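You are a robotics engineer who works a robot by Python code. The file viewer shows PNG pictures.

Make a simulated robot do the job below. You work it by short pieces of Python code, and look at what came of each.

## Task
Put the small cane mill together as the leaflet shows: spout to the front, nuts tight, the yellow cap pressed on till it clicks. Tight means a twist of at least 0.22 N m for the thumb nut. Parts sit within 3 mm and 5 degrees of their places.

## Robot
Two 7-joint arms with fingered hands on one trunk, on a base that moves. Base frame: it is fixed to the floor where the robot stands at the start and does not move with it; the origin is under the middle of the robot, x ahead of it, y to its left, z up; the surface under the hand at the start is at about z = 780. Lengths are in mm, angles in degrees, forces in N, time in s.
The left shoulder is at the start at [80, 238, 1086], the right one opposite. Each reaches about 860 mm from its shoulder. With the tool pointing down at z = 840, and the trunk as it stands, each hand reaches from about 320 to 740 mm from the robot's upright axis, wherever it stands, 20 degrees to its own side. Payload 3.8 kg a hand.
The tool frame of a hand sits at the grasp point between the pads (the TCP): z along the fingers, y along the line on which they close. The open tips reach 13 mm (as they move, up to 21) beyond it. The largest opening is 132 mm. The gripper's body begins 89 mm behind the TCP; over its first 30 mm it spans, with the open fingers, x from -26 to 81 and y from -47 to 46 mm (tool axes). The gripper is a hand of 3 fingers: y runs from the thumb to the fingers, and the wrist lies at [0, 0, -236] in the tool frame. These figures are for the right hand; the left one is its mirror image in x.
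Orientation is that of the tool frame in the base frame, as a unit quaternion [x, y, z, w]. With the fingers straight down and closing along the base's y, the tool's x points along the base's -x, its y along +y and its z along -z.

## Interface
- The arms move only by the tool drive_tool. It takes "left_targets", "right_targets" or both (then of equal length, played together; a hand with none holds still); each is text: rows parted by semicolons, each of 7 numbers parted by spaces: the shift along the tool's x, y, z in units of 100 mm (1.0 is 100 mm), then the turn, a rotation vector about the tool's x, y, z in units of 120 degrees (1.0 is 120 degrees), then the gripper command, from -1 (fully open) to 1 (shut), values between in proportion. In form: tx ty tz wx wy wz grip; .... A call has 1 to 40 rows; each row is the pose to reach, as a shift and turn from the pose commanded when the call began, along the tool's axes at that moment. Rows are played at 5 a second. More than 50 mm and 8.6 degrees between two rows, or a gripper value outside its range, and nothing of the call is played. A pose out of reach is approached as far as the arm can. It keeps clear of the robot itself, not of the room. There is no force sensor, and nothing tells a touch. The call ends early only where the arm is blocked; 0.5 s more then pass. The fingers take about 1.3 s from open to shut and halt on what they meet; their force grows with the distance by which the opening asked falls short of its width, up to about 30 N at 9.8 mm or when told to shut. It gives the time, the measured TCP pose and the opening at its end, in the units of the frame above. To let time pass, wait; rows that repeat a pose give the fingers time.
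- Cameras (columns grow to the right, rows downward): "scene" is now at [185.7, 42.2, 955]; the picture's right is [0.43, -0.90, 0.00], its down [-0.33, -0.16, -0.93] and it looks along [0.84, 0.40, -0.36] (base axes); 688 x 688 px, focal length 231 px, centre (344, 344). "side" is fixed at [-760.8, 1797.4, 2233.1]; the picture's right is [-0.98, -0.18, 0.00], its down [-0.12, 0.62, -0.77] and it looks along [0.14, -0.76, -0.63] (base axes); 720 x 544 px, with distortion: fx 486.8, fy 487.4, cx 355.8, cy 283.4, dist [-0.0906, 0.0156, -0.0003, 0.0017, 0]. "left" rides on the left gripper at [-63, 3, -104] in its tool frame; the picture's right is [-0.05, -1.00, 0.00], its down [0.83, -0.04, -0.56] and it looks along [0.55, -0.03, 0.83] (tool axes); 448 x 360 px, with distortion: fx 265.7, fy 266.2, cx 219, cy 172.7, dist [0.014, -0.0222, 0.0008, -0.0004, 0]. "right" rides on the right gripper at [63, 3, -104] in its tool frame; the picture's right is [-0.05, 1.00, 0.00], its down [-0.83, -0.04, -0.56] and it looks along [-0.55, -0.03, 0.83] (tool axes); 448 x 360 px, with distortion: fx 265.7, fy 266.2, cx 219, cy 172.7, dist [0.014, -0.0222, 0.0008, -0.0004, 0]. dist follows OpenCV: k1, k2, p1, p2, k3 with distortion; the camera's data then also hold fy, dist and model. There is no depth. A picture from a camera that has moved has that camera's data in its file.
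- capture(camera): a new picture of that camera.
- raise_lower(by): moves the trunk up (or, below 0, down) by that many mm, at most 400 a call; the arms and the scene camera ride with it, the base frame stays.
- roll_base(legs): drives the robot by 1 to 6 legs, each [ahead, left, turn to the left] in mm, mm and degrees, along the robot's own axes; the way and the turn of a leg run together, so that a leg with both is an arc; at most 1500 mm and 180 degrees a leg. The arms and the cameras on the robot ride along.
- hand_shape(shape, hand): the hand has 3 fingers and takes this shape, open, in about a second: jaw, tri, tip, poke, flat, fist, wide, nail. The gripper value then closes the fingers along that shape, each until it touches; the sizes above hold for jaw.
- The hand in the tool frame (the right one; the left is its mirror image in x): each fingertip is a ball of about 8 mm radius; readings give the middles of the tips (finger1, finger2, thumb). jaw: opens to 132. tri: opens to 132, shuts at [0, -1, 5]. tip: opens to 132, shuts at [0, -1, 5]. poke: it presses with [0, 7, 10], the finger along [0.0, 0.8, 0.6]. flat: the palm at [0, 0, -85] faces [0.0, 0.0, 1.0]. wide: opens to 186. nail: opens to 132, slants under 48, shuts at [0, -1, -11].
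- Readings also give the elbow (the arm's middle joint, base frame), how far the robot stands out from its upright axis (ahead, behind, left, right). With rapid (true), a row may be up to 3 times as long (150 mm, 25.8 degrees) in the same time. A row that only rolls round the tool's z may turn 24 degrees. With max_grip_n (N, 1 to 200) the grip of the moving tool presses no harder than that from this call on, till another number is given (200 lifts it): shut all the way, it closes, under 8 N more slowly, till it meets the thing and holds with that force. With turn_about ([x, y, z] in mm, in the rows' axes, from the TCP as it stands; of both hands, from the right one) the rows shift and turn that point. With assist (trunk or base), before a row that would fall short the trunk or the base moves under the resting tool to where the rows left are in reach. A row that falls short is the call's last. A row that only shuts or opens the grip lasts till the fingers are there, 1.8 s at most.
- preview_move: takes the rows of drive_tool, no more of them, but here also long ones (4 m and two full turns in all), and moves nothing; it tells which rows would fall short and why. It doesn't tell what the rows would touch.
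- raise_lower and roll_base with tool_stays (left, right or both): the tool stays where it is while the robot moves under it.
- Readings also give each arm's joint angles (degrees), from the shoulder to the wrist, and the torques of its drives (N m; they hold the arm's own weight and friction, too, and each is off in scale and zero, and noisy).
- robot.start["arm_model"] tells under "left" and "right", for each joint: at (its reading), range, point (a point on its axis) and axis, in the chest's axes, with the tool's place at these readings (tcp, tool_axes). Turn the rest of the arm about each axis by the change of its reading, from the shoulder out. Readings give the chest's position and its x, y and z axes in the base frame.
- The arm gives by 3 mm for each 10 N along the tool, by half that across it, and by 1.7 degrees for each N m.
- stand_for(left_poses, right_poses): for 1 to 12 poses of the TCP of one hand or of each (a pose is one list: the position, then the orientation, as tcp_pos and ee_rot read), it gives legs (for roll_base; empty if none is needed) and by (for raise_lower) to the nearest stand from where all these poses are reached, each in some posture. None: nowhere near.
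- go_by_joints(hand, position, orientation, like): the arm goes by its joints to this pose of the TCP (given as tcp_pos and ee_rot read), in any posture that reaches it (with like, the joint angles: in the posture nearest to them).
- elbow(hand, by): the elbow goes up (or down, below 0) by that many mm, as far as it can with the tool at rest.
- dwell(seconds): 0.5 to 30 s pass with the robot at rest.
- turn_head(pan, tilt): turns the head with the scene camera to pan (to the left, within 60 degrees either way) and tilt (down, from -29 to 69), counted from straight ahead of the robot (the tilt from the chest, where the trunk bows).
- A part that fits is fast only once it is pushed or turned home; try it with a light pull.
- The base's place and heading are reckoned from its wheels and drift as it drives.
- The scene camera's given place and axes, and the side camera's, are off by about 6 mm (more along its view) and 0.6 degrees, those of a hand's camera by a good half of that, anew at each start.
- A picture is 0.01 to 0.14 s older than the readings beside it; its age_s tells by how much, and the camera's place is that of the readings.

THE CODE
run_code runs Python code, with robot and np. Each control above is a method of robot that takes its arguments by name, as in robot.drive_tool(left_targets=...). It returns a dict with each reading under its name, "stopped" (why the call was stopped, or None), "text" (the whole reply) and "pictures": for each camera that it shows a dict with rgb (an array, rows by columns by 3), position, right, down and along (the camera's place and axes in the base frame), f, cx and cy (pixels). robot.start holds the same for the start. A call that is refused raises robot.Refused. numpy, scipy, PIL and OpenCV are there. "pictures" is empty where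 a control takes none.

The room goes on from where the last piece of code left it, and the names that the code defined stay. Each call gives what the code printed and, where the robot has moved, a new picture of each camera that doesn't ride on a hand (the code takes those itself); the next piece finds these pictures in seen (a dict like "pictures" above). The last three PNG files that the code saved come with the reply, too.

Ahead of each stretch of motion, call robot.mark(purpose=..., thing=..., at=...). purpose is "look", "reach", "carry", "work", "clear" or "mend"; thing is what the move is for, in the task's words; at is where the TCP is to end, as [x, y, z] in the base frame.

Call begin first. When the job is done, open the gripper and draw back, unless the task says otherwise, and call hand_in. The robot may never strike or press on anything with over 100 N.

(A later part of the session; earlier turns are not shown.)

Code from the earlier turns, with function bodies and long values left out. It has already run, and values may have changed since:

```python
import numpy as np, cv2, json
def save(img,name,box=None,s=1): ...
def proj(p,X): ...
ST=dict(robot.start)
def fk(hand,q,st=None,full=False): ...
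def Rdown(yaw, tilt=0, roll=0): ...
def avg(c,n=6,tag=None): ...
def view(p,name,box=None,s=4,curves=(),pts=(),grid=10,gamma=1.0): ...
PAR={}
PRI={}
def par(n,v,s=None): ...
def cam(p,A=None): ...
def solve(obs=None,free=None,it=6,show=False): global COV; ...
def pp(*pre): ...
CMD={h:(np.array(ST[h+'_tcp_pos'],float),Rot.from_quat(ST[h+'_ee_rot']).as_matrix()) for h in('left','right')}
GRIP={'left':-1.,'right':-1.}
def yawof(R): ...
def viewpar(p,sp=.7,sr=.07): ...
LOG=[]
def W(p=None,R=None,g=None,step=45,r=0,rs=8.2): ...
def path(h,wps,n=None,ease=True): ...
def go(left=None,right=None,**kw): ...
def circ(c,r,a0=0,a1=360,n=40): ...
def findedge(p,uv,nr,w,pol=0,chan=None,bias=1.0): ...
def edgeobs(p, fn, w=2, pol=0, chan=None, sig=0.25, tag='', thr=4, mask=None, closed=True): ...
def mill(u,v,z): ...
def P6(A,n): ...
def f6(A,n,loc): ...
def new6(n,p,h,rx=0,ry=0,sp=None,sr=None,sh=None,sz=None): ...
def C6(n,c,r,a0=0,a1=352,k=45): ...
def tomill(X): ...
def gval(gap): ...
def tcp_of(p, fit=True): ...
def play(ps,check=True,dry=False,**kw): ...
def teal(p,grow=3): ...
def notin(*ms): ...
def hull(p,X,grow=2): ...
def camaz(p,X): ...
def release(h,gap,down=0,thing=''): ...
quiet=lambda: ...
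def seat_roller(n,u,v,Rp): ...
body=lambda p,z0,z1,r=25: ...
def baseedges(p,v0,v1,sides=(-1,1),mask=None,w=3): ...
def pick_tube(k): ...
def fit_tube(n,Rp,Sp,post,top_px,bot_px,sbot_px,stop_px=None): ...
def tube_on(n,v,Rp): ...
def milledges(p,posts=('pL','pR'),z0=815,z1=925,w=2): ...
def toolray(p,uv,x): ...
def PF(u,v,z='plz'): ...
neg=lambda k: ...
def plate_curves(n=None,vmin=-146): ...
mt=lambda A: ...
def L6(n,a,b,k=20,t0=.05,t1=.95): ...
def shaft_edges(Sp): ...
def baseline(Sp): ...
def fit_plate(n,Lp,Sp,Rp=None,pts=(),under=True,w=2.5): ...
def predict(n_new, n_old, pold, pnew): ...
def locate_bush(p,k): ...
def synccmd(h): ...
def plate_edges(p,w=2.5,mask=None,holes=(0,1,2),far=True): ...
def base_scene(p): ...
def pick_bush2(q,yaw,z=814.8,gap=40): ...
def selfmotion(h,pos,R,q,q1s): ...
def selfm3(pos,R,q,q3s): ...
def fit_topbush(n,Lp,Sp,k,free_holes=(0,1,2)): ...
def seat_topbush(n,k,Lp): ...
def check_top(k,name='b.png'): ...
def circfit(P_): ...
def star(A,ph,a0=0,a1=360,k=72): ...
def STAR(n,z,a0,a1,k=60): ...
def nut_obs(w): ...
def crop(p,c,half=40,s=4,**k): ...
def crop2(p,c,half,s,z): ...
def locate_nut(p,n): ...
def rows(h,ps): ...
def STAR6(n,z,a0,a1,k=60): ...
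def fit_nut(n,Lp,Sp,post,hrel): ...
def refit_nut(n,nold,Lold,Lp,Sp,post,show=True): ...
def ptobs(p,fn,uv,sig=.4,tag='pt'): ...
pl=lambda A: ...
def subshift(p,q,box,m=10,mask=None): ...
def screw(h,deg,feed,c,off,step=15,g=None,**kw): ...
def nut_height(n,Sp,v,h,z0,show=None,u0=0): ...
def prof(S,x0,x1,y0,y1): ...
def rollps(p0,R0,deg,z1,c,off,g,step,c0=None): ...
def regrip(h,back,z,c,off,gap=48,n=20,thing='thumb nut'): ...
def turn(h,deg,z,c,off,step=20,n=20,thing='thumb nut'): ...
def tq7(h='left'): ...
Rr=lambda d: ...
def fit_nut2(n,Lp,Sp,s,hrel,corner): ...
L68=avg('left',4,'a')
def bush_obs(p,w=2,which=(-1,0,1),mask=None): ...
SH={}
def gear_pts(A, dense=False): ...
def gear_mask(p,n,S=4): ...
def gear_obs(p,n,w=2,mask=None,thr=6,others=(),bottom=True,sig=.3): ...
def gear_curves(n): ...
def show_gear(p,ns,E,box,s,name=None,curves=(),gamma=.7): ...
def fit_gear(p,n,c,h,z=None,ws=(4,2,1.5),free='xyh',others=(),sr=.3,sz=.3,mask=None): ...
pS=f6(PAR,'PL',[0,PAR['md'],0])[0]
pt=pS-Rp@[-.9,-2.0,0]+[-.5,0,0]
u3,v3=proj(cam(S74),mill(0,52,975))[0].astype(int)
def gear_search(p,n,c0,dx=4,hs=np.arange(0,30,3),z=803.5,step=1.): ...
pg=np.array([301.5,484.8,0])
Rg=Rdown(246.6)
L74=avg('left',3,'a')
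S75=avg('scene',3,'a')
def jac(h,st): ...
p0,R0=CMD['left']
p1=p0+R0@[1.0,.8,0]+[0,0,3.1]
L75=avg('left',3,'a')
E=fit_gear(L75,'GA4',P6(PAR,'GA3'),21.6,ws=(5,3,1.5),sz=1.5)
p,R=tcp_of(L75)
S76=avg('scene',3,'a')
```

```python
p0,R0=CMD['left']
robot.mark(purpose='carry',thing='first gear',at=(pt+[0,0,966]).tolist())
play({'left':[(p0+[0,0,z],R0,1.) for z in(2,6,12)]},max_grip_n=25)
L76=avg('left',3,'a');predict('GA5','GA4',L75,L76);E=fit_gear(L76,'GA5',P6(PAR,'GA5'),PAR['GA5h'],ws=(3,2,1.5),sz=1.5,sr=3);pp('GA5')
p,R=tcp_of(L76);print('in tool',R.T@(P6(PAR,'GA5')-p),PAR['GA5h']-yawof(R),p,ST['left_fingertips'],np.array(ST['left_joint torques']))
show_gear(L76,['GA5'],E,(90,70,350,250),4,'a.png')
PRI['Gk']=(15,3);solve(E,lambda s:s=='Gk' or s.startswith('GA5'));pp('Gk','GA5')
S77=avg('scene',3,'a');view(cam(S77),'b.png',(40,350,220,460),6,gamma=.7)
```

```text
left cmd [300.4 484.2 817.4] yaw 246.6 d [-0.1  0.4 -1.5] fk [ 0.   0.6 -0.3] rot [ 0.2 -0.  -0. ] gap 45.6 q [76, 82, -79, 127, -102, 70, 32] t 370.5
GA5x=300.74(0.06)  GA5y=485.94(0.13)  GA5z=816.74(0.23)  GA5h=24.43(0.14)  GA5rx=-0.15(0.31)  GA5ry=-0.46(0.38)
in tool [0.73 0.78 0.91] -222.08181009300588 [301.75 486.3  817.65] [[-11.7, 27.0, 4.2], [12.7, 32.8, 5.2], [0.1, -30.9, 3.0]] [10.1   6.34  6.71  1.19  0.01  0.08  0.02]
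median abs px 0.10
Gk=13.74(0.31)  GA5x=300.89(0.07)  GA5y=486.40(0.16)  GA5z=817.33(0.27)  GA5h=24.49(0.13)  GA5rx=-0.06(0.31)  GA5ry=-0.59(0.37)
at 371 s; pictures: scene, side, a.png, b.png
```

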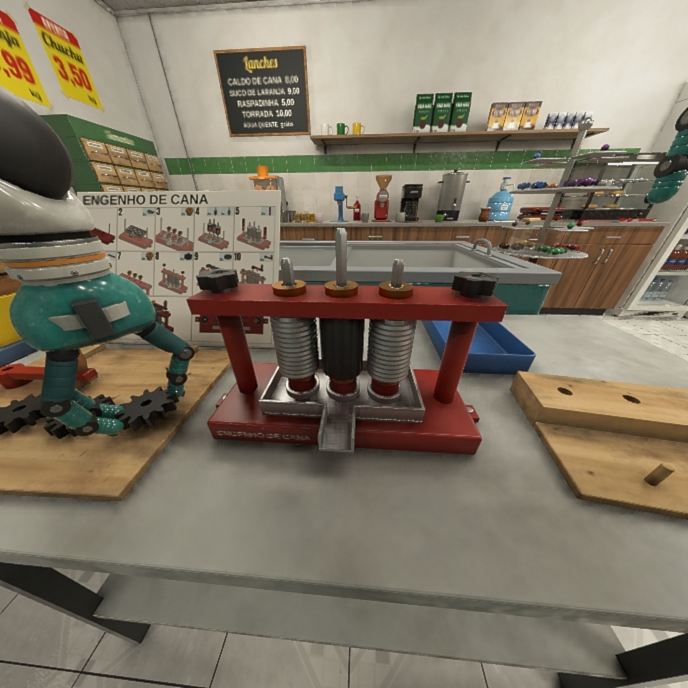

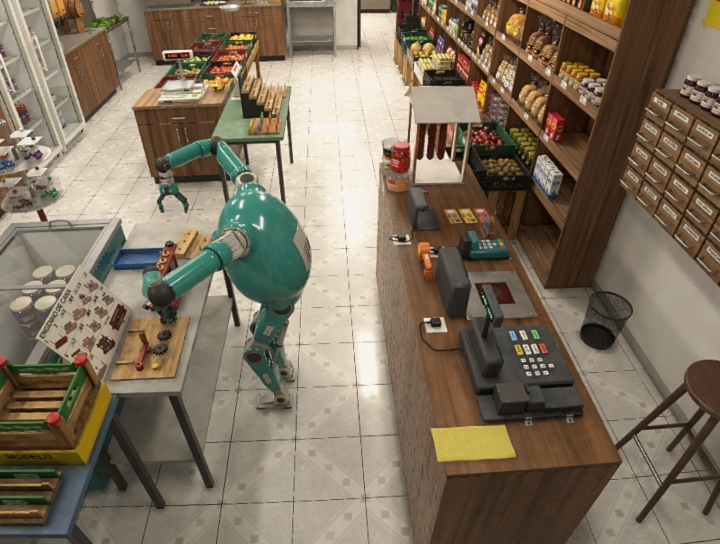

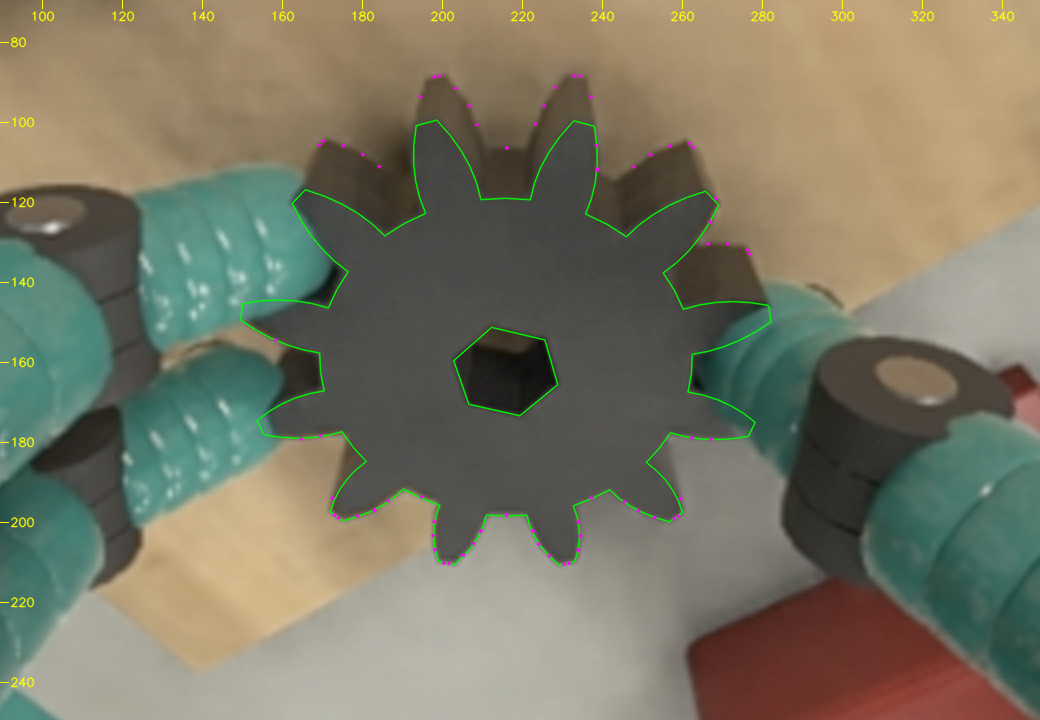

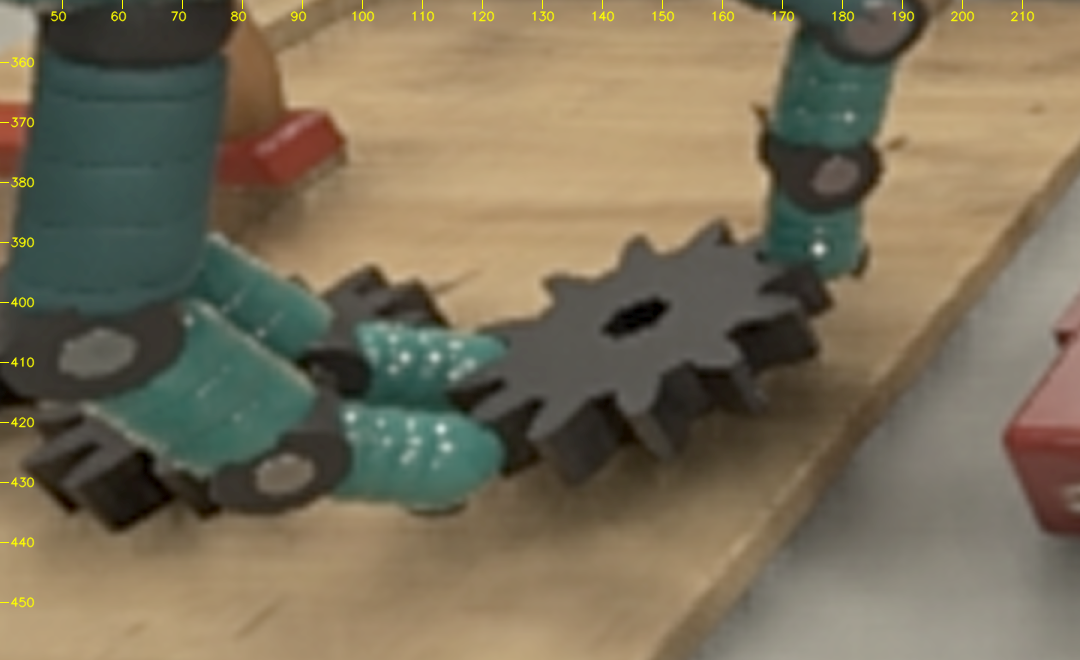

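```python
PAR['Gk']=13.9;PRI['Gk']=(13.9,.05)
p0,R0=CMD['left'];Rp=Rdown(280.6);pt=pS-Rp@[.5,.8,0]+[-.5,0,0]
wps=[W(p0+[0,0,30],R0,step=25,r=10),W(mill(-35,222,965),Rdown(258),r=50,step=40),W(mill(-12,140,1016),Rdown(272),r=40,step=40),W(pt+[0,0,1013],Rp,r=15,step=35),W(pt+[0,0,993],Rp,step=10)]
robot.mark(purpose='carry',thing='first gear',at=(pt+[0,0,965]).tolist())
go(wps,max_grip_n=25)
L77=avg('left',4,'a');S78=avg('scene',4,'a')
save(np.hstack([view(cam(L77),None,(100,0,350,260),2.6,gamma=.7),view(cam(S78),None,(u3-48,v3-50,u3+48,v3+54),6.5,gamma=.7)[:676]]),'a.png');print(ST['left_fingertips'])
```

```text
left cmd [382.1 318.2 993. ] yaw 280.6 d [ 1.8 -0.7 -1.4] fk [ 1.9 -1.2 -1.1] rot [0.1 0.1 0.1] gap 45.4 q [106, 57, -72, 113, -79, 91, 81] t 373.3
[[-11.8, 26.6, 3.5], [12.7, 32.8, 5.2], [0.1, -30.9, 3.0]]
at 373 s; pictures: scene, side, a.png
```

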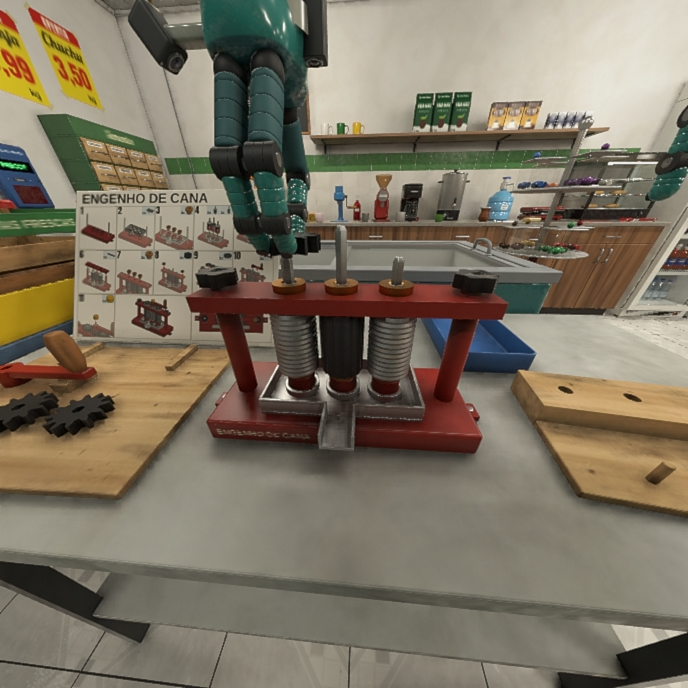

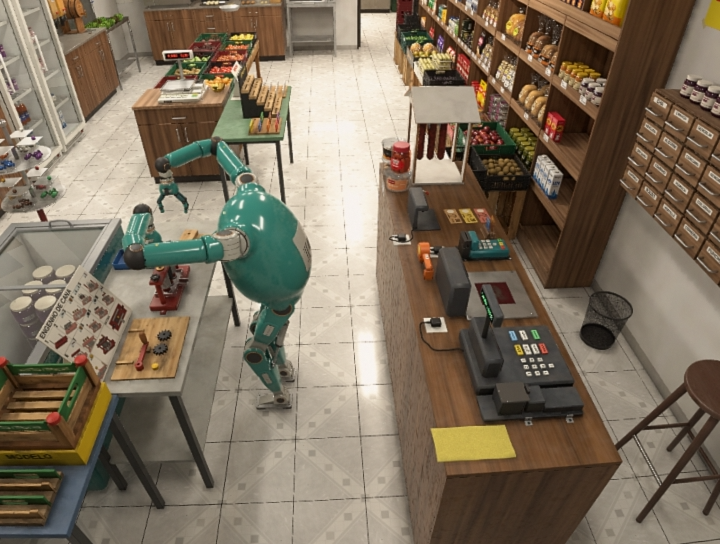

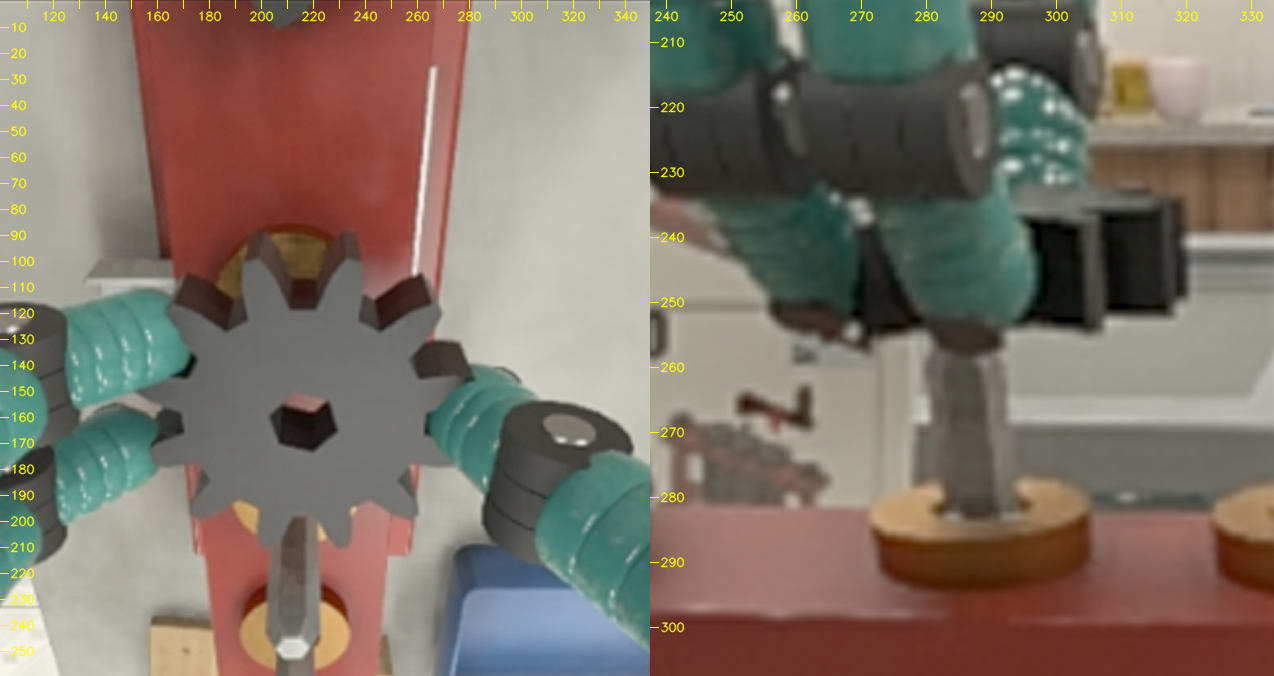

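```python
def tip_obs(p,n,w=1.5,mask=None):
    # bright hexagonal shaft tip with 6-dof frame n (origin on the tip face)
    c=cam(p);E=[]
    for f in range(6):
        def fn(A,o=None,f=f):
            a=np.radians([60*f,60*f+60]);V=np.c_[np.cos(a),np.sin(a),[0,0]]*A['tipr'];t=np.linspace(.25,.75,3)[:,None];return f6(A,n,V[0]*(1-t)+V[1]*t)
        uv=proj(c,fn(PAR));tg=uv[-1]-uv[0];nr=np.array([tg[1],-tg[0]]);nr/=np.linalg.norm(nr)
        if (uv.mean(0)-proj(c,P6(PAR,n))[0])@nr<0: nr=-nr
        nr=np.tile(nr,(3,1));e,st=findedge(p,uv,nr,w,-1);ok=st>5
        if mask is not None: ok&=mask(uv)
        if ok.sum(): E.append(dict(p=p,fn=(lambda fn,ok:lambda A,o=None:fn(A)[ok])(fn,ok),uv=e[ok],n=nr[ok],sig=.4,tag='tip'))
    return E
par('tipr',3.8,.3)
for nm,s,z in(('TR',-1,973.5),('TM',0,997),('TL',1,973.5)): new6(nm,np.r_[SH[s][:2],z],SH[s][2],sr=.01,sz=1.,sp=1.,sh=3)
E68=bush_obs(L68,1.5,mask=notin(teal(L68,4)))+sum([tip_obs(L68,n) for n in('TR','TM','TL')],[])+[o for o in plate_edges(L68,1.5,notin(teal(L68,4)),holes=()) if o['uv'][:,0].mean()>225]
def reg_gear(n,nold,Lold,Lp,Sp,others=(),tips=('TM',),bushes=(-1,0,1),seed=None):
    viewpar(Lp,2.5);viewpar(Sp,2,.2);vl='v%d_'%Lp['id']
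    if seed is not None:
        with quiet(): solve(ptobs(Lp,lambda A,o=None:P6(A,seed[0])[None],seed[1]),lambda k:k in(vl+'0',vl+'1'))
    predict(n,nold,Lold,Lp);tl=teal(Lp,4);ts=teal(Sp,2)
    Es=plate_edges(Sp,2.5,notin(ts),holes=())+base_scene(Sp)
    with quiet(): solve(Es,lambda k:k.startswith('v%d_'%Sp['id']))
    for w in(3,1.5):
        Eg=gear_obs(Lp,n,w,notin(teal(Lp,3)),others=others)
        with quiet(): solve(Eg,lambda k:k.startswith(n))
    hb=hull(Lp,np.r_[f6(PAR,n,circ([0,0,0],30)),f6(PAR,n,circ([0,0,-14],30))],2)
    for o in others: hb=hb|hull(Lp,np.r_[f6(PAR,o,circ([0,0,0],30)),f6(PAR,o,circ([0,0,-14],30))],2)
    m=notin(tl,hb)
    for w in(2.5,1.5):
        Em=bush_obs(Lp,w,bushes,mask=m)+sum([tip_obs(Lp,t,w,m) for t in tips],[])
        for sd in(neg('Pw'),'Pw'): Em+=edgeobs(Lp,L6('PL',(sd,neg('Pl'),0),(sd,'Pl',0),80,.01,.99),w,closed=False,tag='side',chan=[1,-1,0],mask=m,thr=8,sig=.5)
        Em+=edgeobs(Lp,L6('PL',(neg('Pw'),neg('Pl'),0),('Pw',neg('Pl'),0),20),w,closed=False,tag='end',chan=[1,-1,0],mask=m,thr=8,sig=.4)
        for o in others: Em+=gear_obs(Lp,o,w,notin(tl),others=(n,)+tuple(x for x in others if x!=o),thr=8,sig=.5)
        E=Eg+Em+Es
        with quiet(): solve(E,lambda k:k.startswith((n,vl,'v%d_'%Sp['id'])))
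    Eg2=gear_obs(Sp,n,1.5,notin(teal(Sp,4)),thr=25,sig=.5,others=others)
    return E,Eg2
E,Eg2=reg_gear('GA6','GA5',L76,L77,S78,seed=('TM',[211.7,249]))
pp('GA6','v%d_'%L77['id']);print(tomill(f6(PAR,'GA6',[[0,0,0],[0,0,-14]])),tomill(P6(PAR,'TL')))
solve(E+E68+Eg2,lambda k:k.startswith(('GA6','v%d_'%L77['id'],'v%d_'%S78['id'],'v%d_'%L68['id'],'TR','TM','TL','tipr')))
pp('GA6','v%d_'%L77['id'],'TM','TL','TR');print(tomill(f6(PAR,'GA6',[[0,0,0],[0,0,-14]])),tomill(np.array([P6(PAR,t) for t in('TL','TM','TR')])))
save(np.hstack([show_gear(L77,['GA6'],E,(130,0,310,340),2.6,curves=[circ(f6(PAR,'PL',[0,PAR['md'],8])[0],16.4)]+[o['fn'](PAR) for o in E if o['p'] is L77 and o['tag'] in('side','end','bush','tip')]),show_gear(S78,['GA6'],Eg2,(240,200,340,310),8.04)[:884]]),'a.png')
```

```text
v204_0=1.22(0.18)  v204_1=-1.25(0.25)  v204_2=-4.12(0.74)  v204_3=-0.24(0.06)  v204_4=-0.11(0.06)  v204_5=0.01(0.06)  GA6x=384.00(0.17)  GA6y=321.61(0.59)  GA6z=994.61(0.55)  GA6h=58.59(0.15)  GA6rx=0.09(0.32)  GA6ry=-0.26(0.38)
[[  2.48  55.51 994.61]
 [  2.51  55.57 980.61]] [[ -0.43  52.31 973.5 ]]
median abs px 0.27
TRx=406.64(0.11)  TRy=216.01(0.17)  TRz=972.89(0.94)  TRh=0.90(2.37)  TRrx=-0.00(0.01)  TRry=0.00(0.01)  TMx=394.52(0.09)  TMy=267.25(0.14)  TMz=998.65(0.19)  TMh=15.98(2.21)  TMrx=0.00(0.01)  TMry=0.00(0.01)  TLx=381.92(0.15)  TLy=317.57(0.63)  TLz=973.96(0.77)  TLh=-1.49(2.71)  TLrx=0.00(0.01)  TLry=0.00(0.01)  v204_0=0.98(0.20)  v204_1=1.93(0.40)  v204_2=-1.26(0.73)  v204_3=-0.03(0.06)  v204_4=-0.05(0.06)  v204_5=0.03(0.06)  GA6x=384.79(0.19)  GA6y=317.83(0.64)  GA6z=993.78(0.53)  GA6h=58.60(0.15)  GA6rx=0.20(0.32)  GA6ry=-0.46(0.38)
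[[  2.35  51.65 993.78]
 [  2.4   51.76 979.78]] [[ -0.49  52.07 973.96]
 [ -0.1    0.19 998.65]
 [ -0.4  -52.45 972.89]]
at 373 s; pictures: a.png
```

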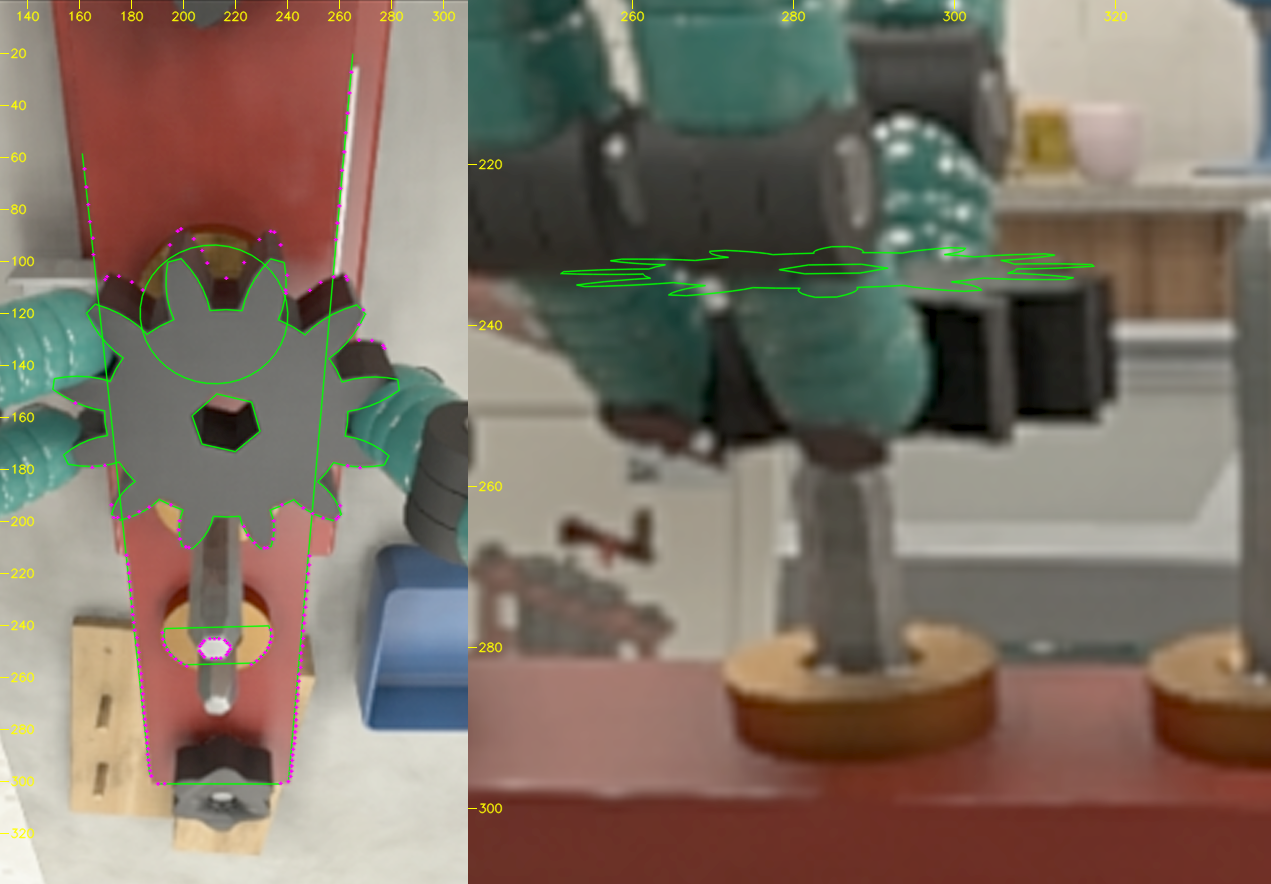

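```python
def gear_out(p,ns,d=2.):
    ins=[gear_mask(p,n) for n in ns]
    def f(uv):
        ok=np.ones(len(uv),bool)
        for g in ins:
            for dx,dy in((0,0),(d,0),(-d,0),(0,d),(0,-d)): ok&=~g(uv+[dx,dy])
        return ok
    return f
tl=teal(L77,4);go_=gear_out(L77,['GA6']);m=lambda uv:go_(uv)&notin(tl)(uv)
azL=camaz(L77,f6(PAR,'PL',[0,PAR['md'],8])[0])-PAR['PLh']
Eb=edgeobs(L77,C6('PL',(0,'md',8.),'ubr',azL-75,azL+75,50),6,-1,chan=[0,1,0],tag='bush',thr=5,mask=m,sig=.2)
Eg2=gear_obs(S78,'GA6',3,notin(teal(S78,5)),thr=25,sig=.4)
fr=lambda k:k.startswith(('GA6','v%d_'%L77['id'],'v%d_'%S78['id'],'v%d_'%L68['id'],'TR','TM','TL','tipr'))
solve(E+E68+Eg2+Eb,fr)
Eg2=gear_obs(S78,'GA6',1.5,notin(teal(S78,5)),thr=25,sig=.4);Eb=edgeobs(L77,C6('PL',(0,'md',8.),'ubr',azL-75,azL+75,50),2,-1,chan=[0,1,0],tag='bush',thr=5,mask=m,sig=.2)
solve(E+E68+Eg2+Eb,fr)
pp('GA6','v%d_'%L77['id'],'TM');print(tomill(f6(PAR,'GA6',[[0,0,0],[0,0,-14]])),tomill(np.array([P6(PAR,t) for t in('TL','TM','TR')])))
save(np.hstack([show_gear(L77,['GA6'],E+Eb,(165,70,265,150),6,curves=[circ(f6(PAR,'PL',[0,PAR['md'],z])[0],16.4) for z in(8,0)]),show_gear(S78,['GA6'],Eg2,(260,220,350,300),6,curves=[circ(f6(PAR,'PL',[0,PAR['md'],8])[0],16.4),circ(P6(PAR,'TL'),3.8),circ(P6(PAR,'TM'),3.8)])]),'a.png')
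```

```text
median abs px 0.31
median abs px 0.30
TMx=394.68(0.08)  TMy=266.97(0.11)  TMz=999.16(0.13)  TMh=16.01(2.22)  TMrx=0.00(0.01)  TMry=0.00(0.01)  v204_0=1.24(0.18)  v204_1=3.54(0.19)  v204_2=1.78(0.17)  v204_3=-0.00(0.06)  v204_4=-0.09(0.06)  v204_5=0.12(0.05)  GA6x=385.61(0.10)  GA6y=315.23(0.11)  GA6z=992.48(0.18)  GA6h=58.50(0.13)  GA6rx=0.32(0.26)  GA6ry=-0.48(0.34)
[[  2.54  48.92 992.48]
 [  2.57  49.06 978.48]] [[ -0.45  52.05 973.99]
 [ -0.01  -0.11 999.16]
 [ -0.36 -52.48 973.02]]
at 373 s; pictures: a.png
```

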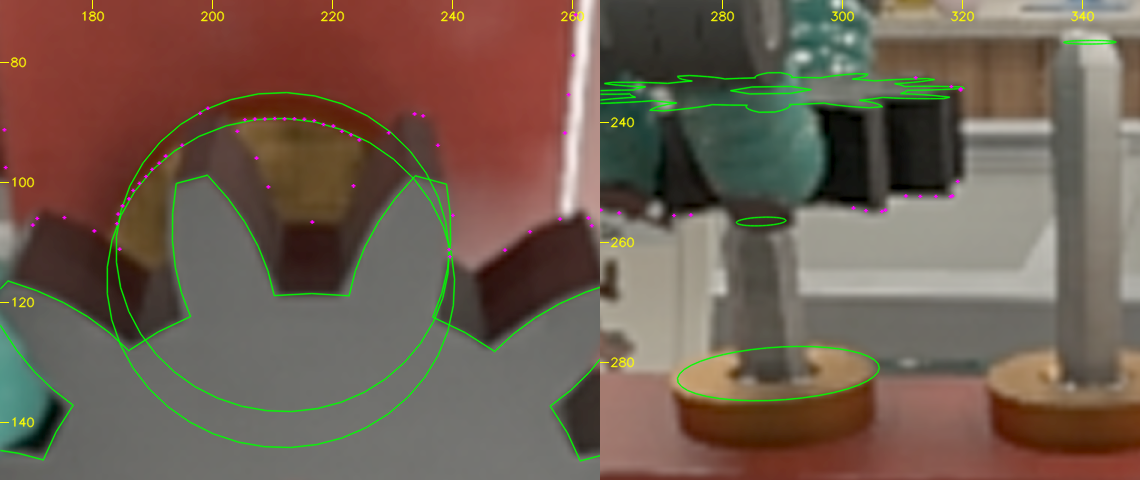

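```python
p0,R0=CMD['left'];d=mill(-2.3,2.5,0)-mill(0,0,0)
robot.mark(purpose='carry',thing='first gear',at=(p0+d-[0,0,28]).tolist())
play({'left':[(p0+d-[0,0,z],R0,1.) for z in(1,3,6,9,12)]},max_grip_n=25);print(np.array(ST['left_joint torques']))
L78=avg('left',3,'a');S79=avg('scene',4,'a')
print('gear in hand',subshift(L77,L78,(190,140,250,190)),'scene gear',subshift(S78,S79,(297,230,323,256),20),'bush',subshift(S78,S79,(375,275,418,298)))
save(np.hstack([view(cam(L78),None,(100,40,350,300),2.6,gamma=.7),view(cam(S79),None,(u3-48,v3-50,u3+48,v3+54),6.5,gamma=.7)[:676]]),'a.png')
```

```text
left cmd [379.3 320.1 981. ] yaw 280.6 d [-0.8  1.2 -0.9] fk [ 0.7  0.1 -0.5] rot [0.1 0.1 0.1] gap 45.4 q [105, 57, -72, 114, -80, 90, 81] t 374.8
[12.91  4.59  7.   -0.75 -0.12  0.31 -0.02]
camera poses differ [0.  0.1 0.1]
gear in hand [-0.21  2.77  0.65] scene gear [-4.75 13.97  0.89] bush [-0.19 -0.01  0.98]
at 375 s; pictures: scene, side, a.png
```

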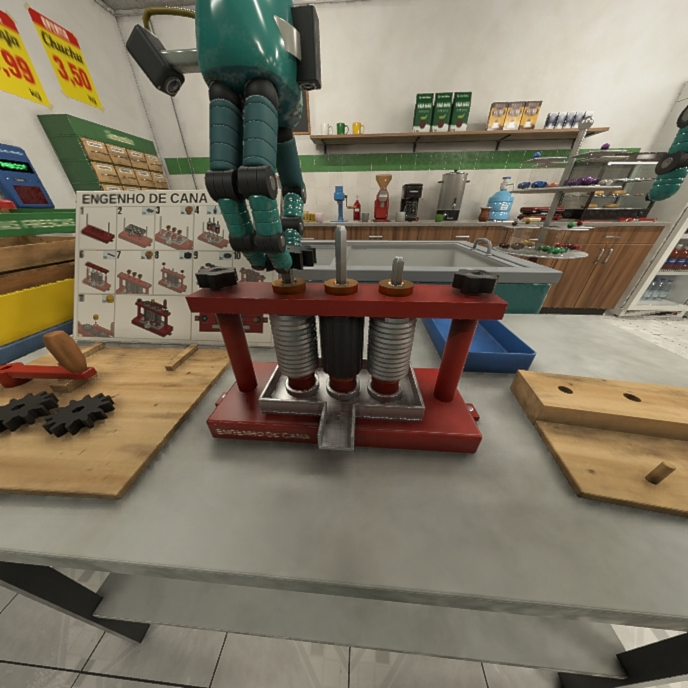

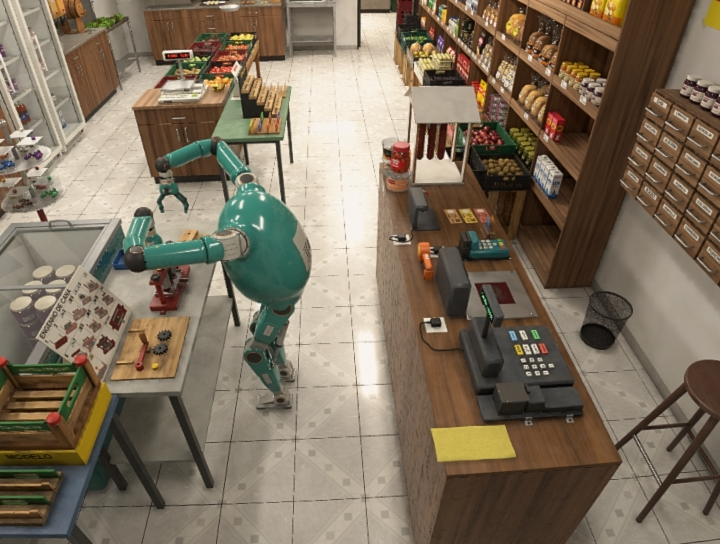

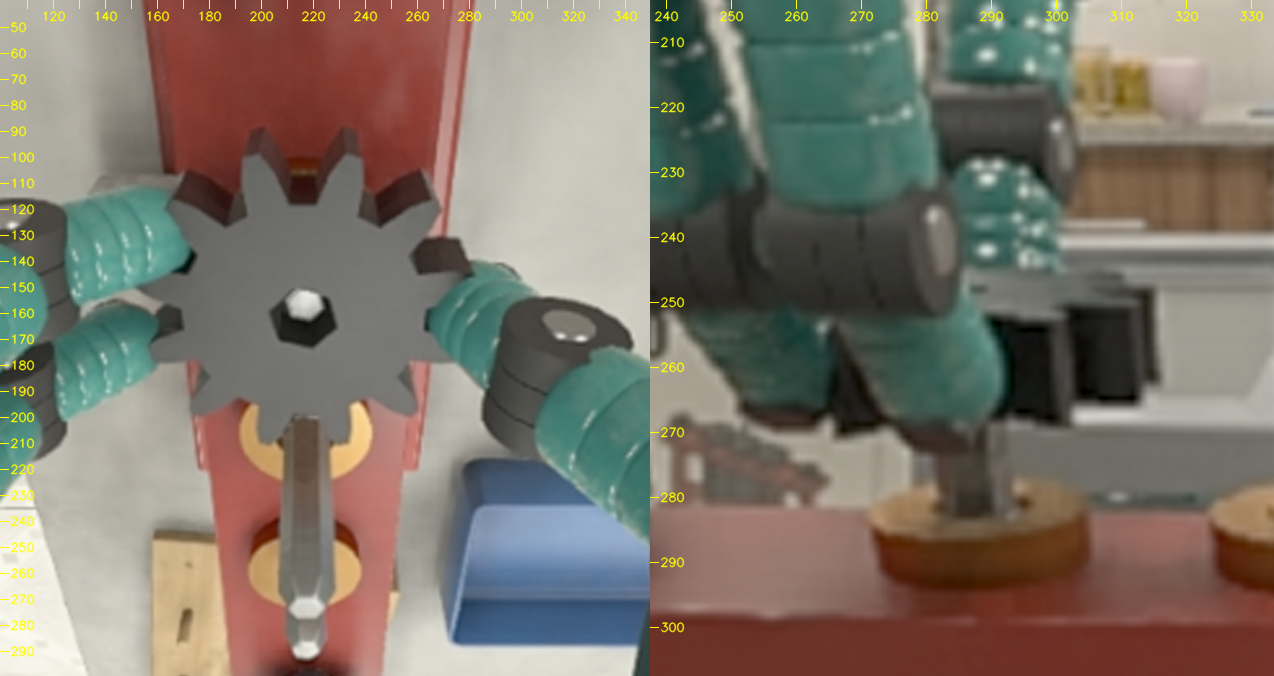

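```python
p0,R0=CMD['left'];tq1=np.array(ST['left_joint torques'])
robot.mark(purpose='carry',thing='first gear',at=(p0-[0,0,17.5]).tolist())
play({'left':[(p0-[0,0,z],R0,1.) for z in(4,9,13,16,17.5)]},max_grip_n=25);print(np.array(ST['left_joint torques'])-tq1)
L79=avg('left',3,'a');S80=avg('scene',4,'a')
print('gear in hand',subshift(L78,L79,(225,85,270,125)),'scene gear',subshift(S79,S80,(293,244,318,268),22),'bush',subshift(S79,S80,(375,275,418,298)))
save(np.hstack([view(cam(L79),None,(100,40,350,300),2.6,gamma=.7),view(cam(S80),None,(u3-48,v3-50,u3+48,v3+54),6.5,gamma=.7)[:676]]),'a.png')
```

```text
left cmd [379.3 320.1 963.5] yaw 280.6 d [ 0.3 -0.7  0.8] fk [ 0.2 -0.4  1.1] rot [0.1 0.2 0.1] gap 45.4 q [104, 57, -73, 115, -82, 89, 82] t 376.1
[ 0.26 -1.33  0.09 -0.07  0.19 -0.19 -0.04]
gear in hand [-0.25  0.13  0.71] scene gear [ 1.89 19.07  0.81] bush [ 0.19 -0.02  0.98]
at 376 s; pictures: scene, side, a.png
```

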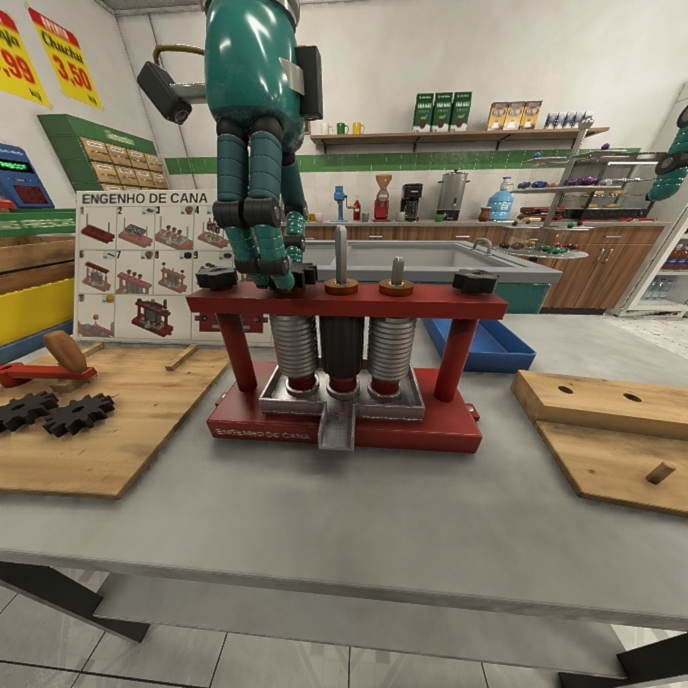

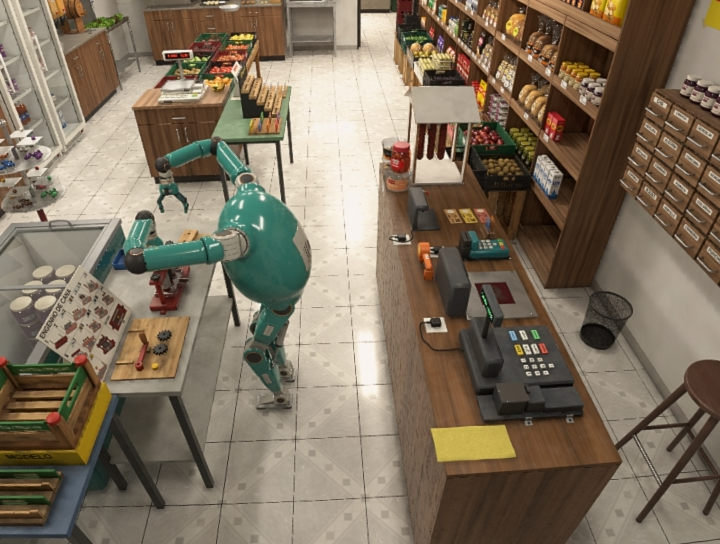

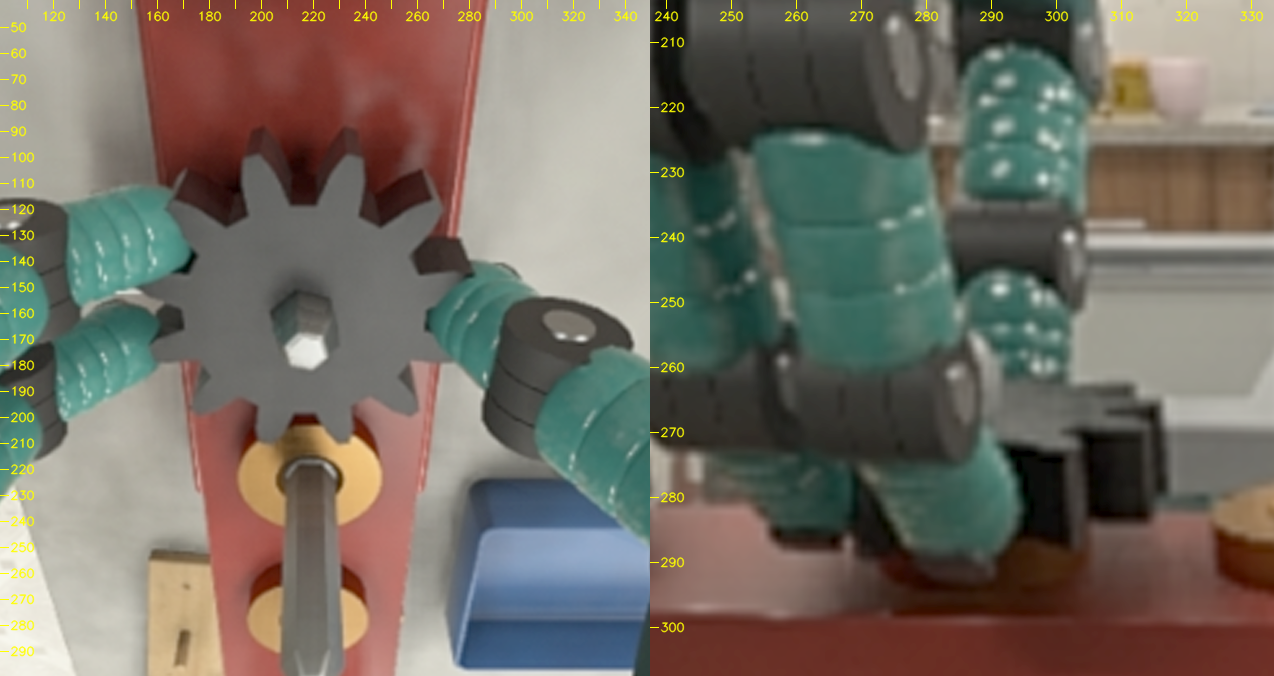

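```python
release('left',66,thing='first gear')
L80=avg('left',3,'a')
p0,R0=CMD['left'];G2=np.array([272.4,566.8,0]);Rg=Rdown(299.5);g70=gval(70)
wps=[W(p0+[0,0,45],R0,g70,step=25,r=20),W(mill(-25,190,1005),Rdown(290),r=50),W(G2+[0,-8,915],Rg,r=40),W(G2+[0,0,845],Rg,step=35),W(G2+[0,0,822],Rg,step=14)]
robot.mark(purpose='reach',thing='second gear',at=(G2+[0,0,805]).tolist())
go(wps)
L81=avg('left',4,'a');S81=avg('scene',4,'a');E=fit_gear(L81,'GB1',np.r_[G2[:2],803.5],14.5,ws=(6,4,2,1.5),sz=2.);pp('GB1')
p,R=tcp_of(L81);rel=R.T@(P6(PAR,'GB1')-p);print('in tool',rel,PAR['GB1h']-yawof(R),p)
show_gear(L81,['GB1'],E,(90,50,350,230),4,'a.png')
view(cam(S81),'b.png',(240,215,420,320),6,gamma=.7)
```

```text
left cmd [379.3 320.1 963.5] yaw 280.6 d [ 0.2 -0.7  1.3] fk [-0.3  0.5  1.3] rot [0.1 0.2 0.1] gap 66.5 q [104, 57, -73, 115, -82, 89, 82] t 377.5
left cmd [272.4 566.8 822. ] yaw 299.5 d [ 1.6  1.5 -1.2] fk [ 0.9  0.6 -2.7] rot [0.  0.3 0.1] gap 70.0 q [77, 97, -84, 126, -96, 62, 69] t 380.5
GB1x=272.55(0.08)  GB1y=568.49(0.10)  GB1z=804.17(0.20)  GB1h=14.77(0.15)  GB1rx=-0.06(0.25)  GB1ry=-0.08(0.25)
in tool [ 0.02  2.53 16.45] -284.8372370137737 [274.77 569.71 820.63]
at 381 s; pictures: scene, side, a.png, b.png
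```

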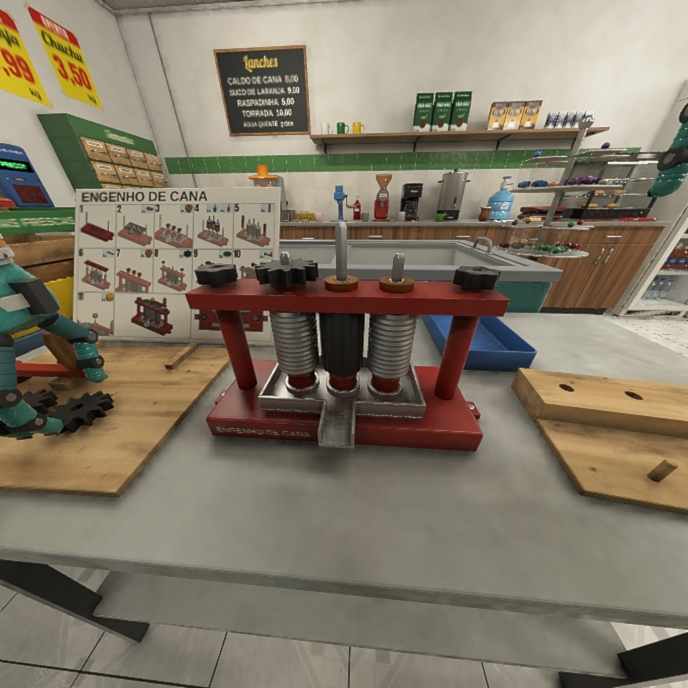

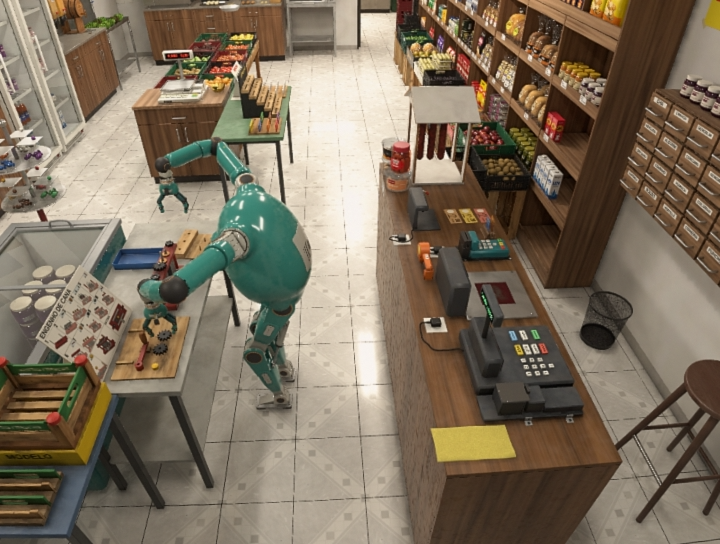

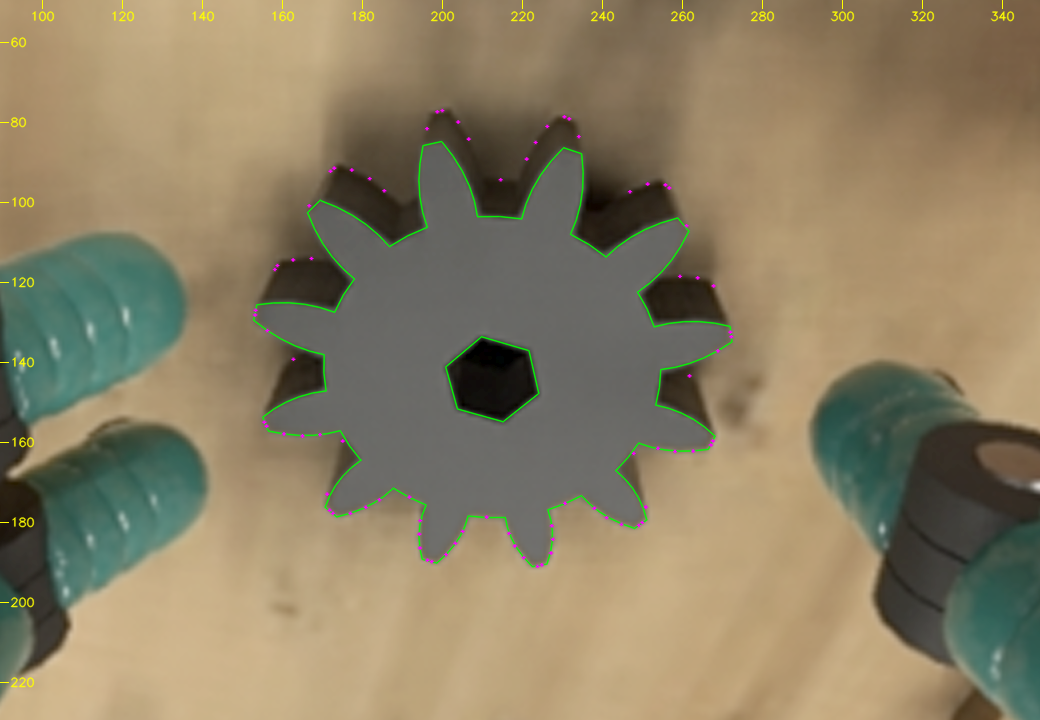

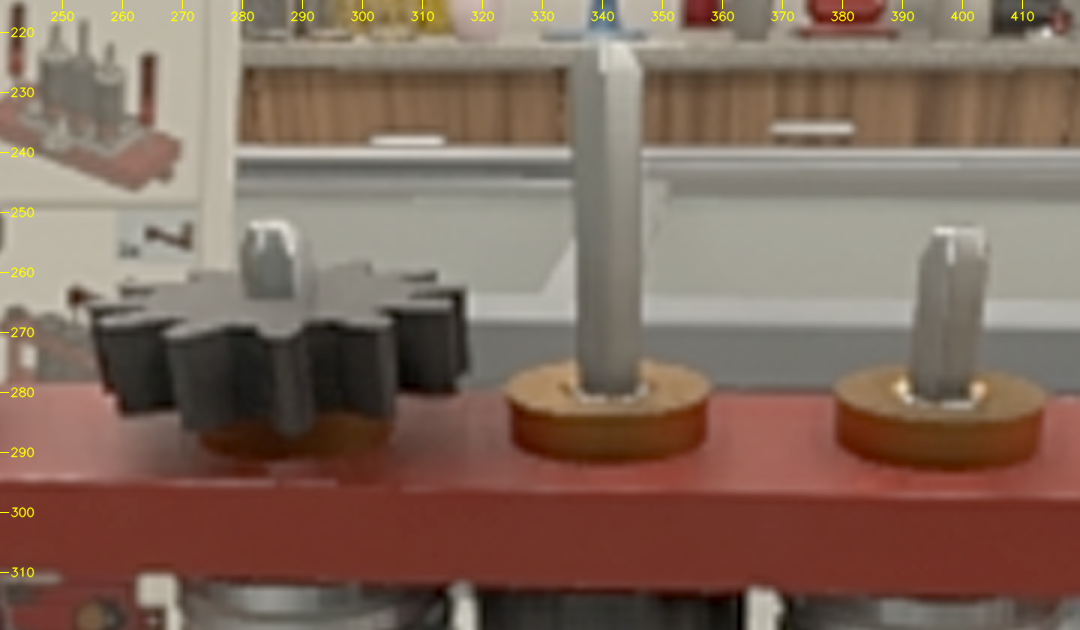

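```python
p0,R0=CMD['left'];p1=np.r_[p0[:2]+[-1.3,-.6],805.7]
robot.mark(purpose='reach',thing='second gear',at=p1.tolist())
play({'left':[(p1+[0,0,z],R0,gval(66)) for z in(10,4,0)]+[(p1,R0,1.)]*3},max_grip_n=25)
L82=avg('left',3,'a');E=fit_gear(L82,'GB2',P6(PAR,'GB1'),14.7,ws=(5,3,1.5),sz=1.5);pp('GB2')
p,R=tcp_of(L82);print('in tool',R.T@(P6(PAR,'GB2')-p),PAR['GB2h']-yawof(R),p,ST['left_fingertips'],np.array(ST['left_joint torques']))
show_gear(L82,['GB2'],E,(90,70,350,250),4,'a.png')
```

```text
left cmd [271.1 566.2 805.7] yaw 299.5 d [ 2.3  2.2 -0.5] fk [ 1.4  1.9 -1. ] rot [-0.   0.2  0.1] gap 45.9 q [75, 96, -84, 125, -99, 61, 70] t 382.9
GB2x=272.94(0.09)  GB2y=567.61(0.11)  GB2z=804.66(0.21)  GB2h=17.84(0.15)  GB2rx=-0.03(0.26)  GB2ry=-0.02(0.25)
in tool [0.49 1.2  1.4 ] -281.77092272508264 [273.74 568.62 806.06] [[-11.3, 27.0, 4.2], [12.6, 33.0, 4.8], [-0.2, -30.2, 2.9]] [ 7.69  6.91  6.05  0.38  0.05  0.1  -0.07]
at 383 s; pictures: scene, side, a.png
```

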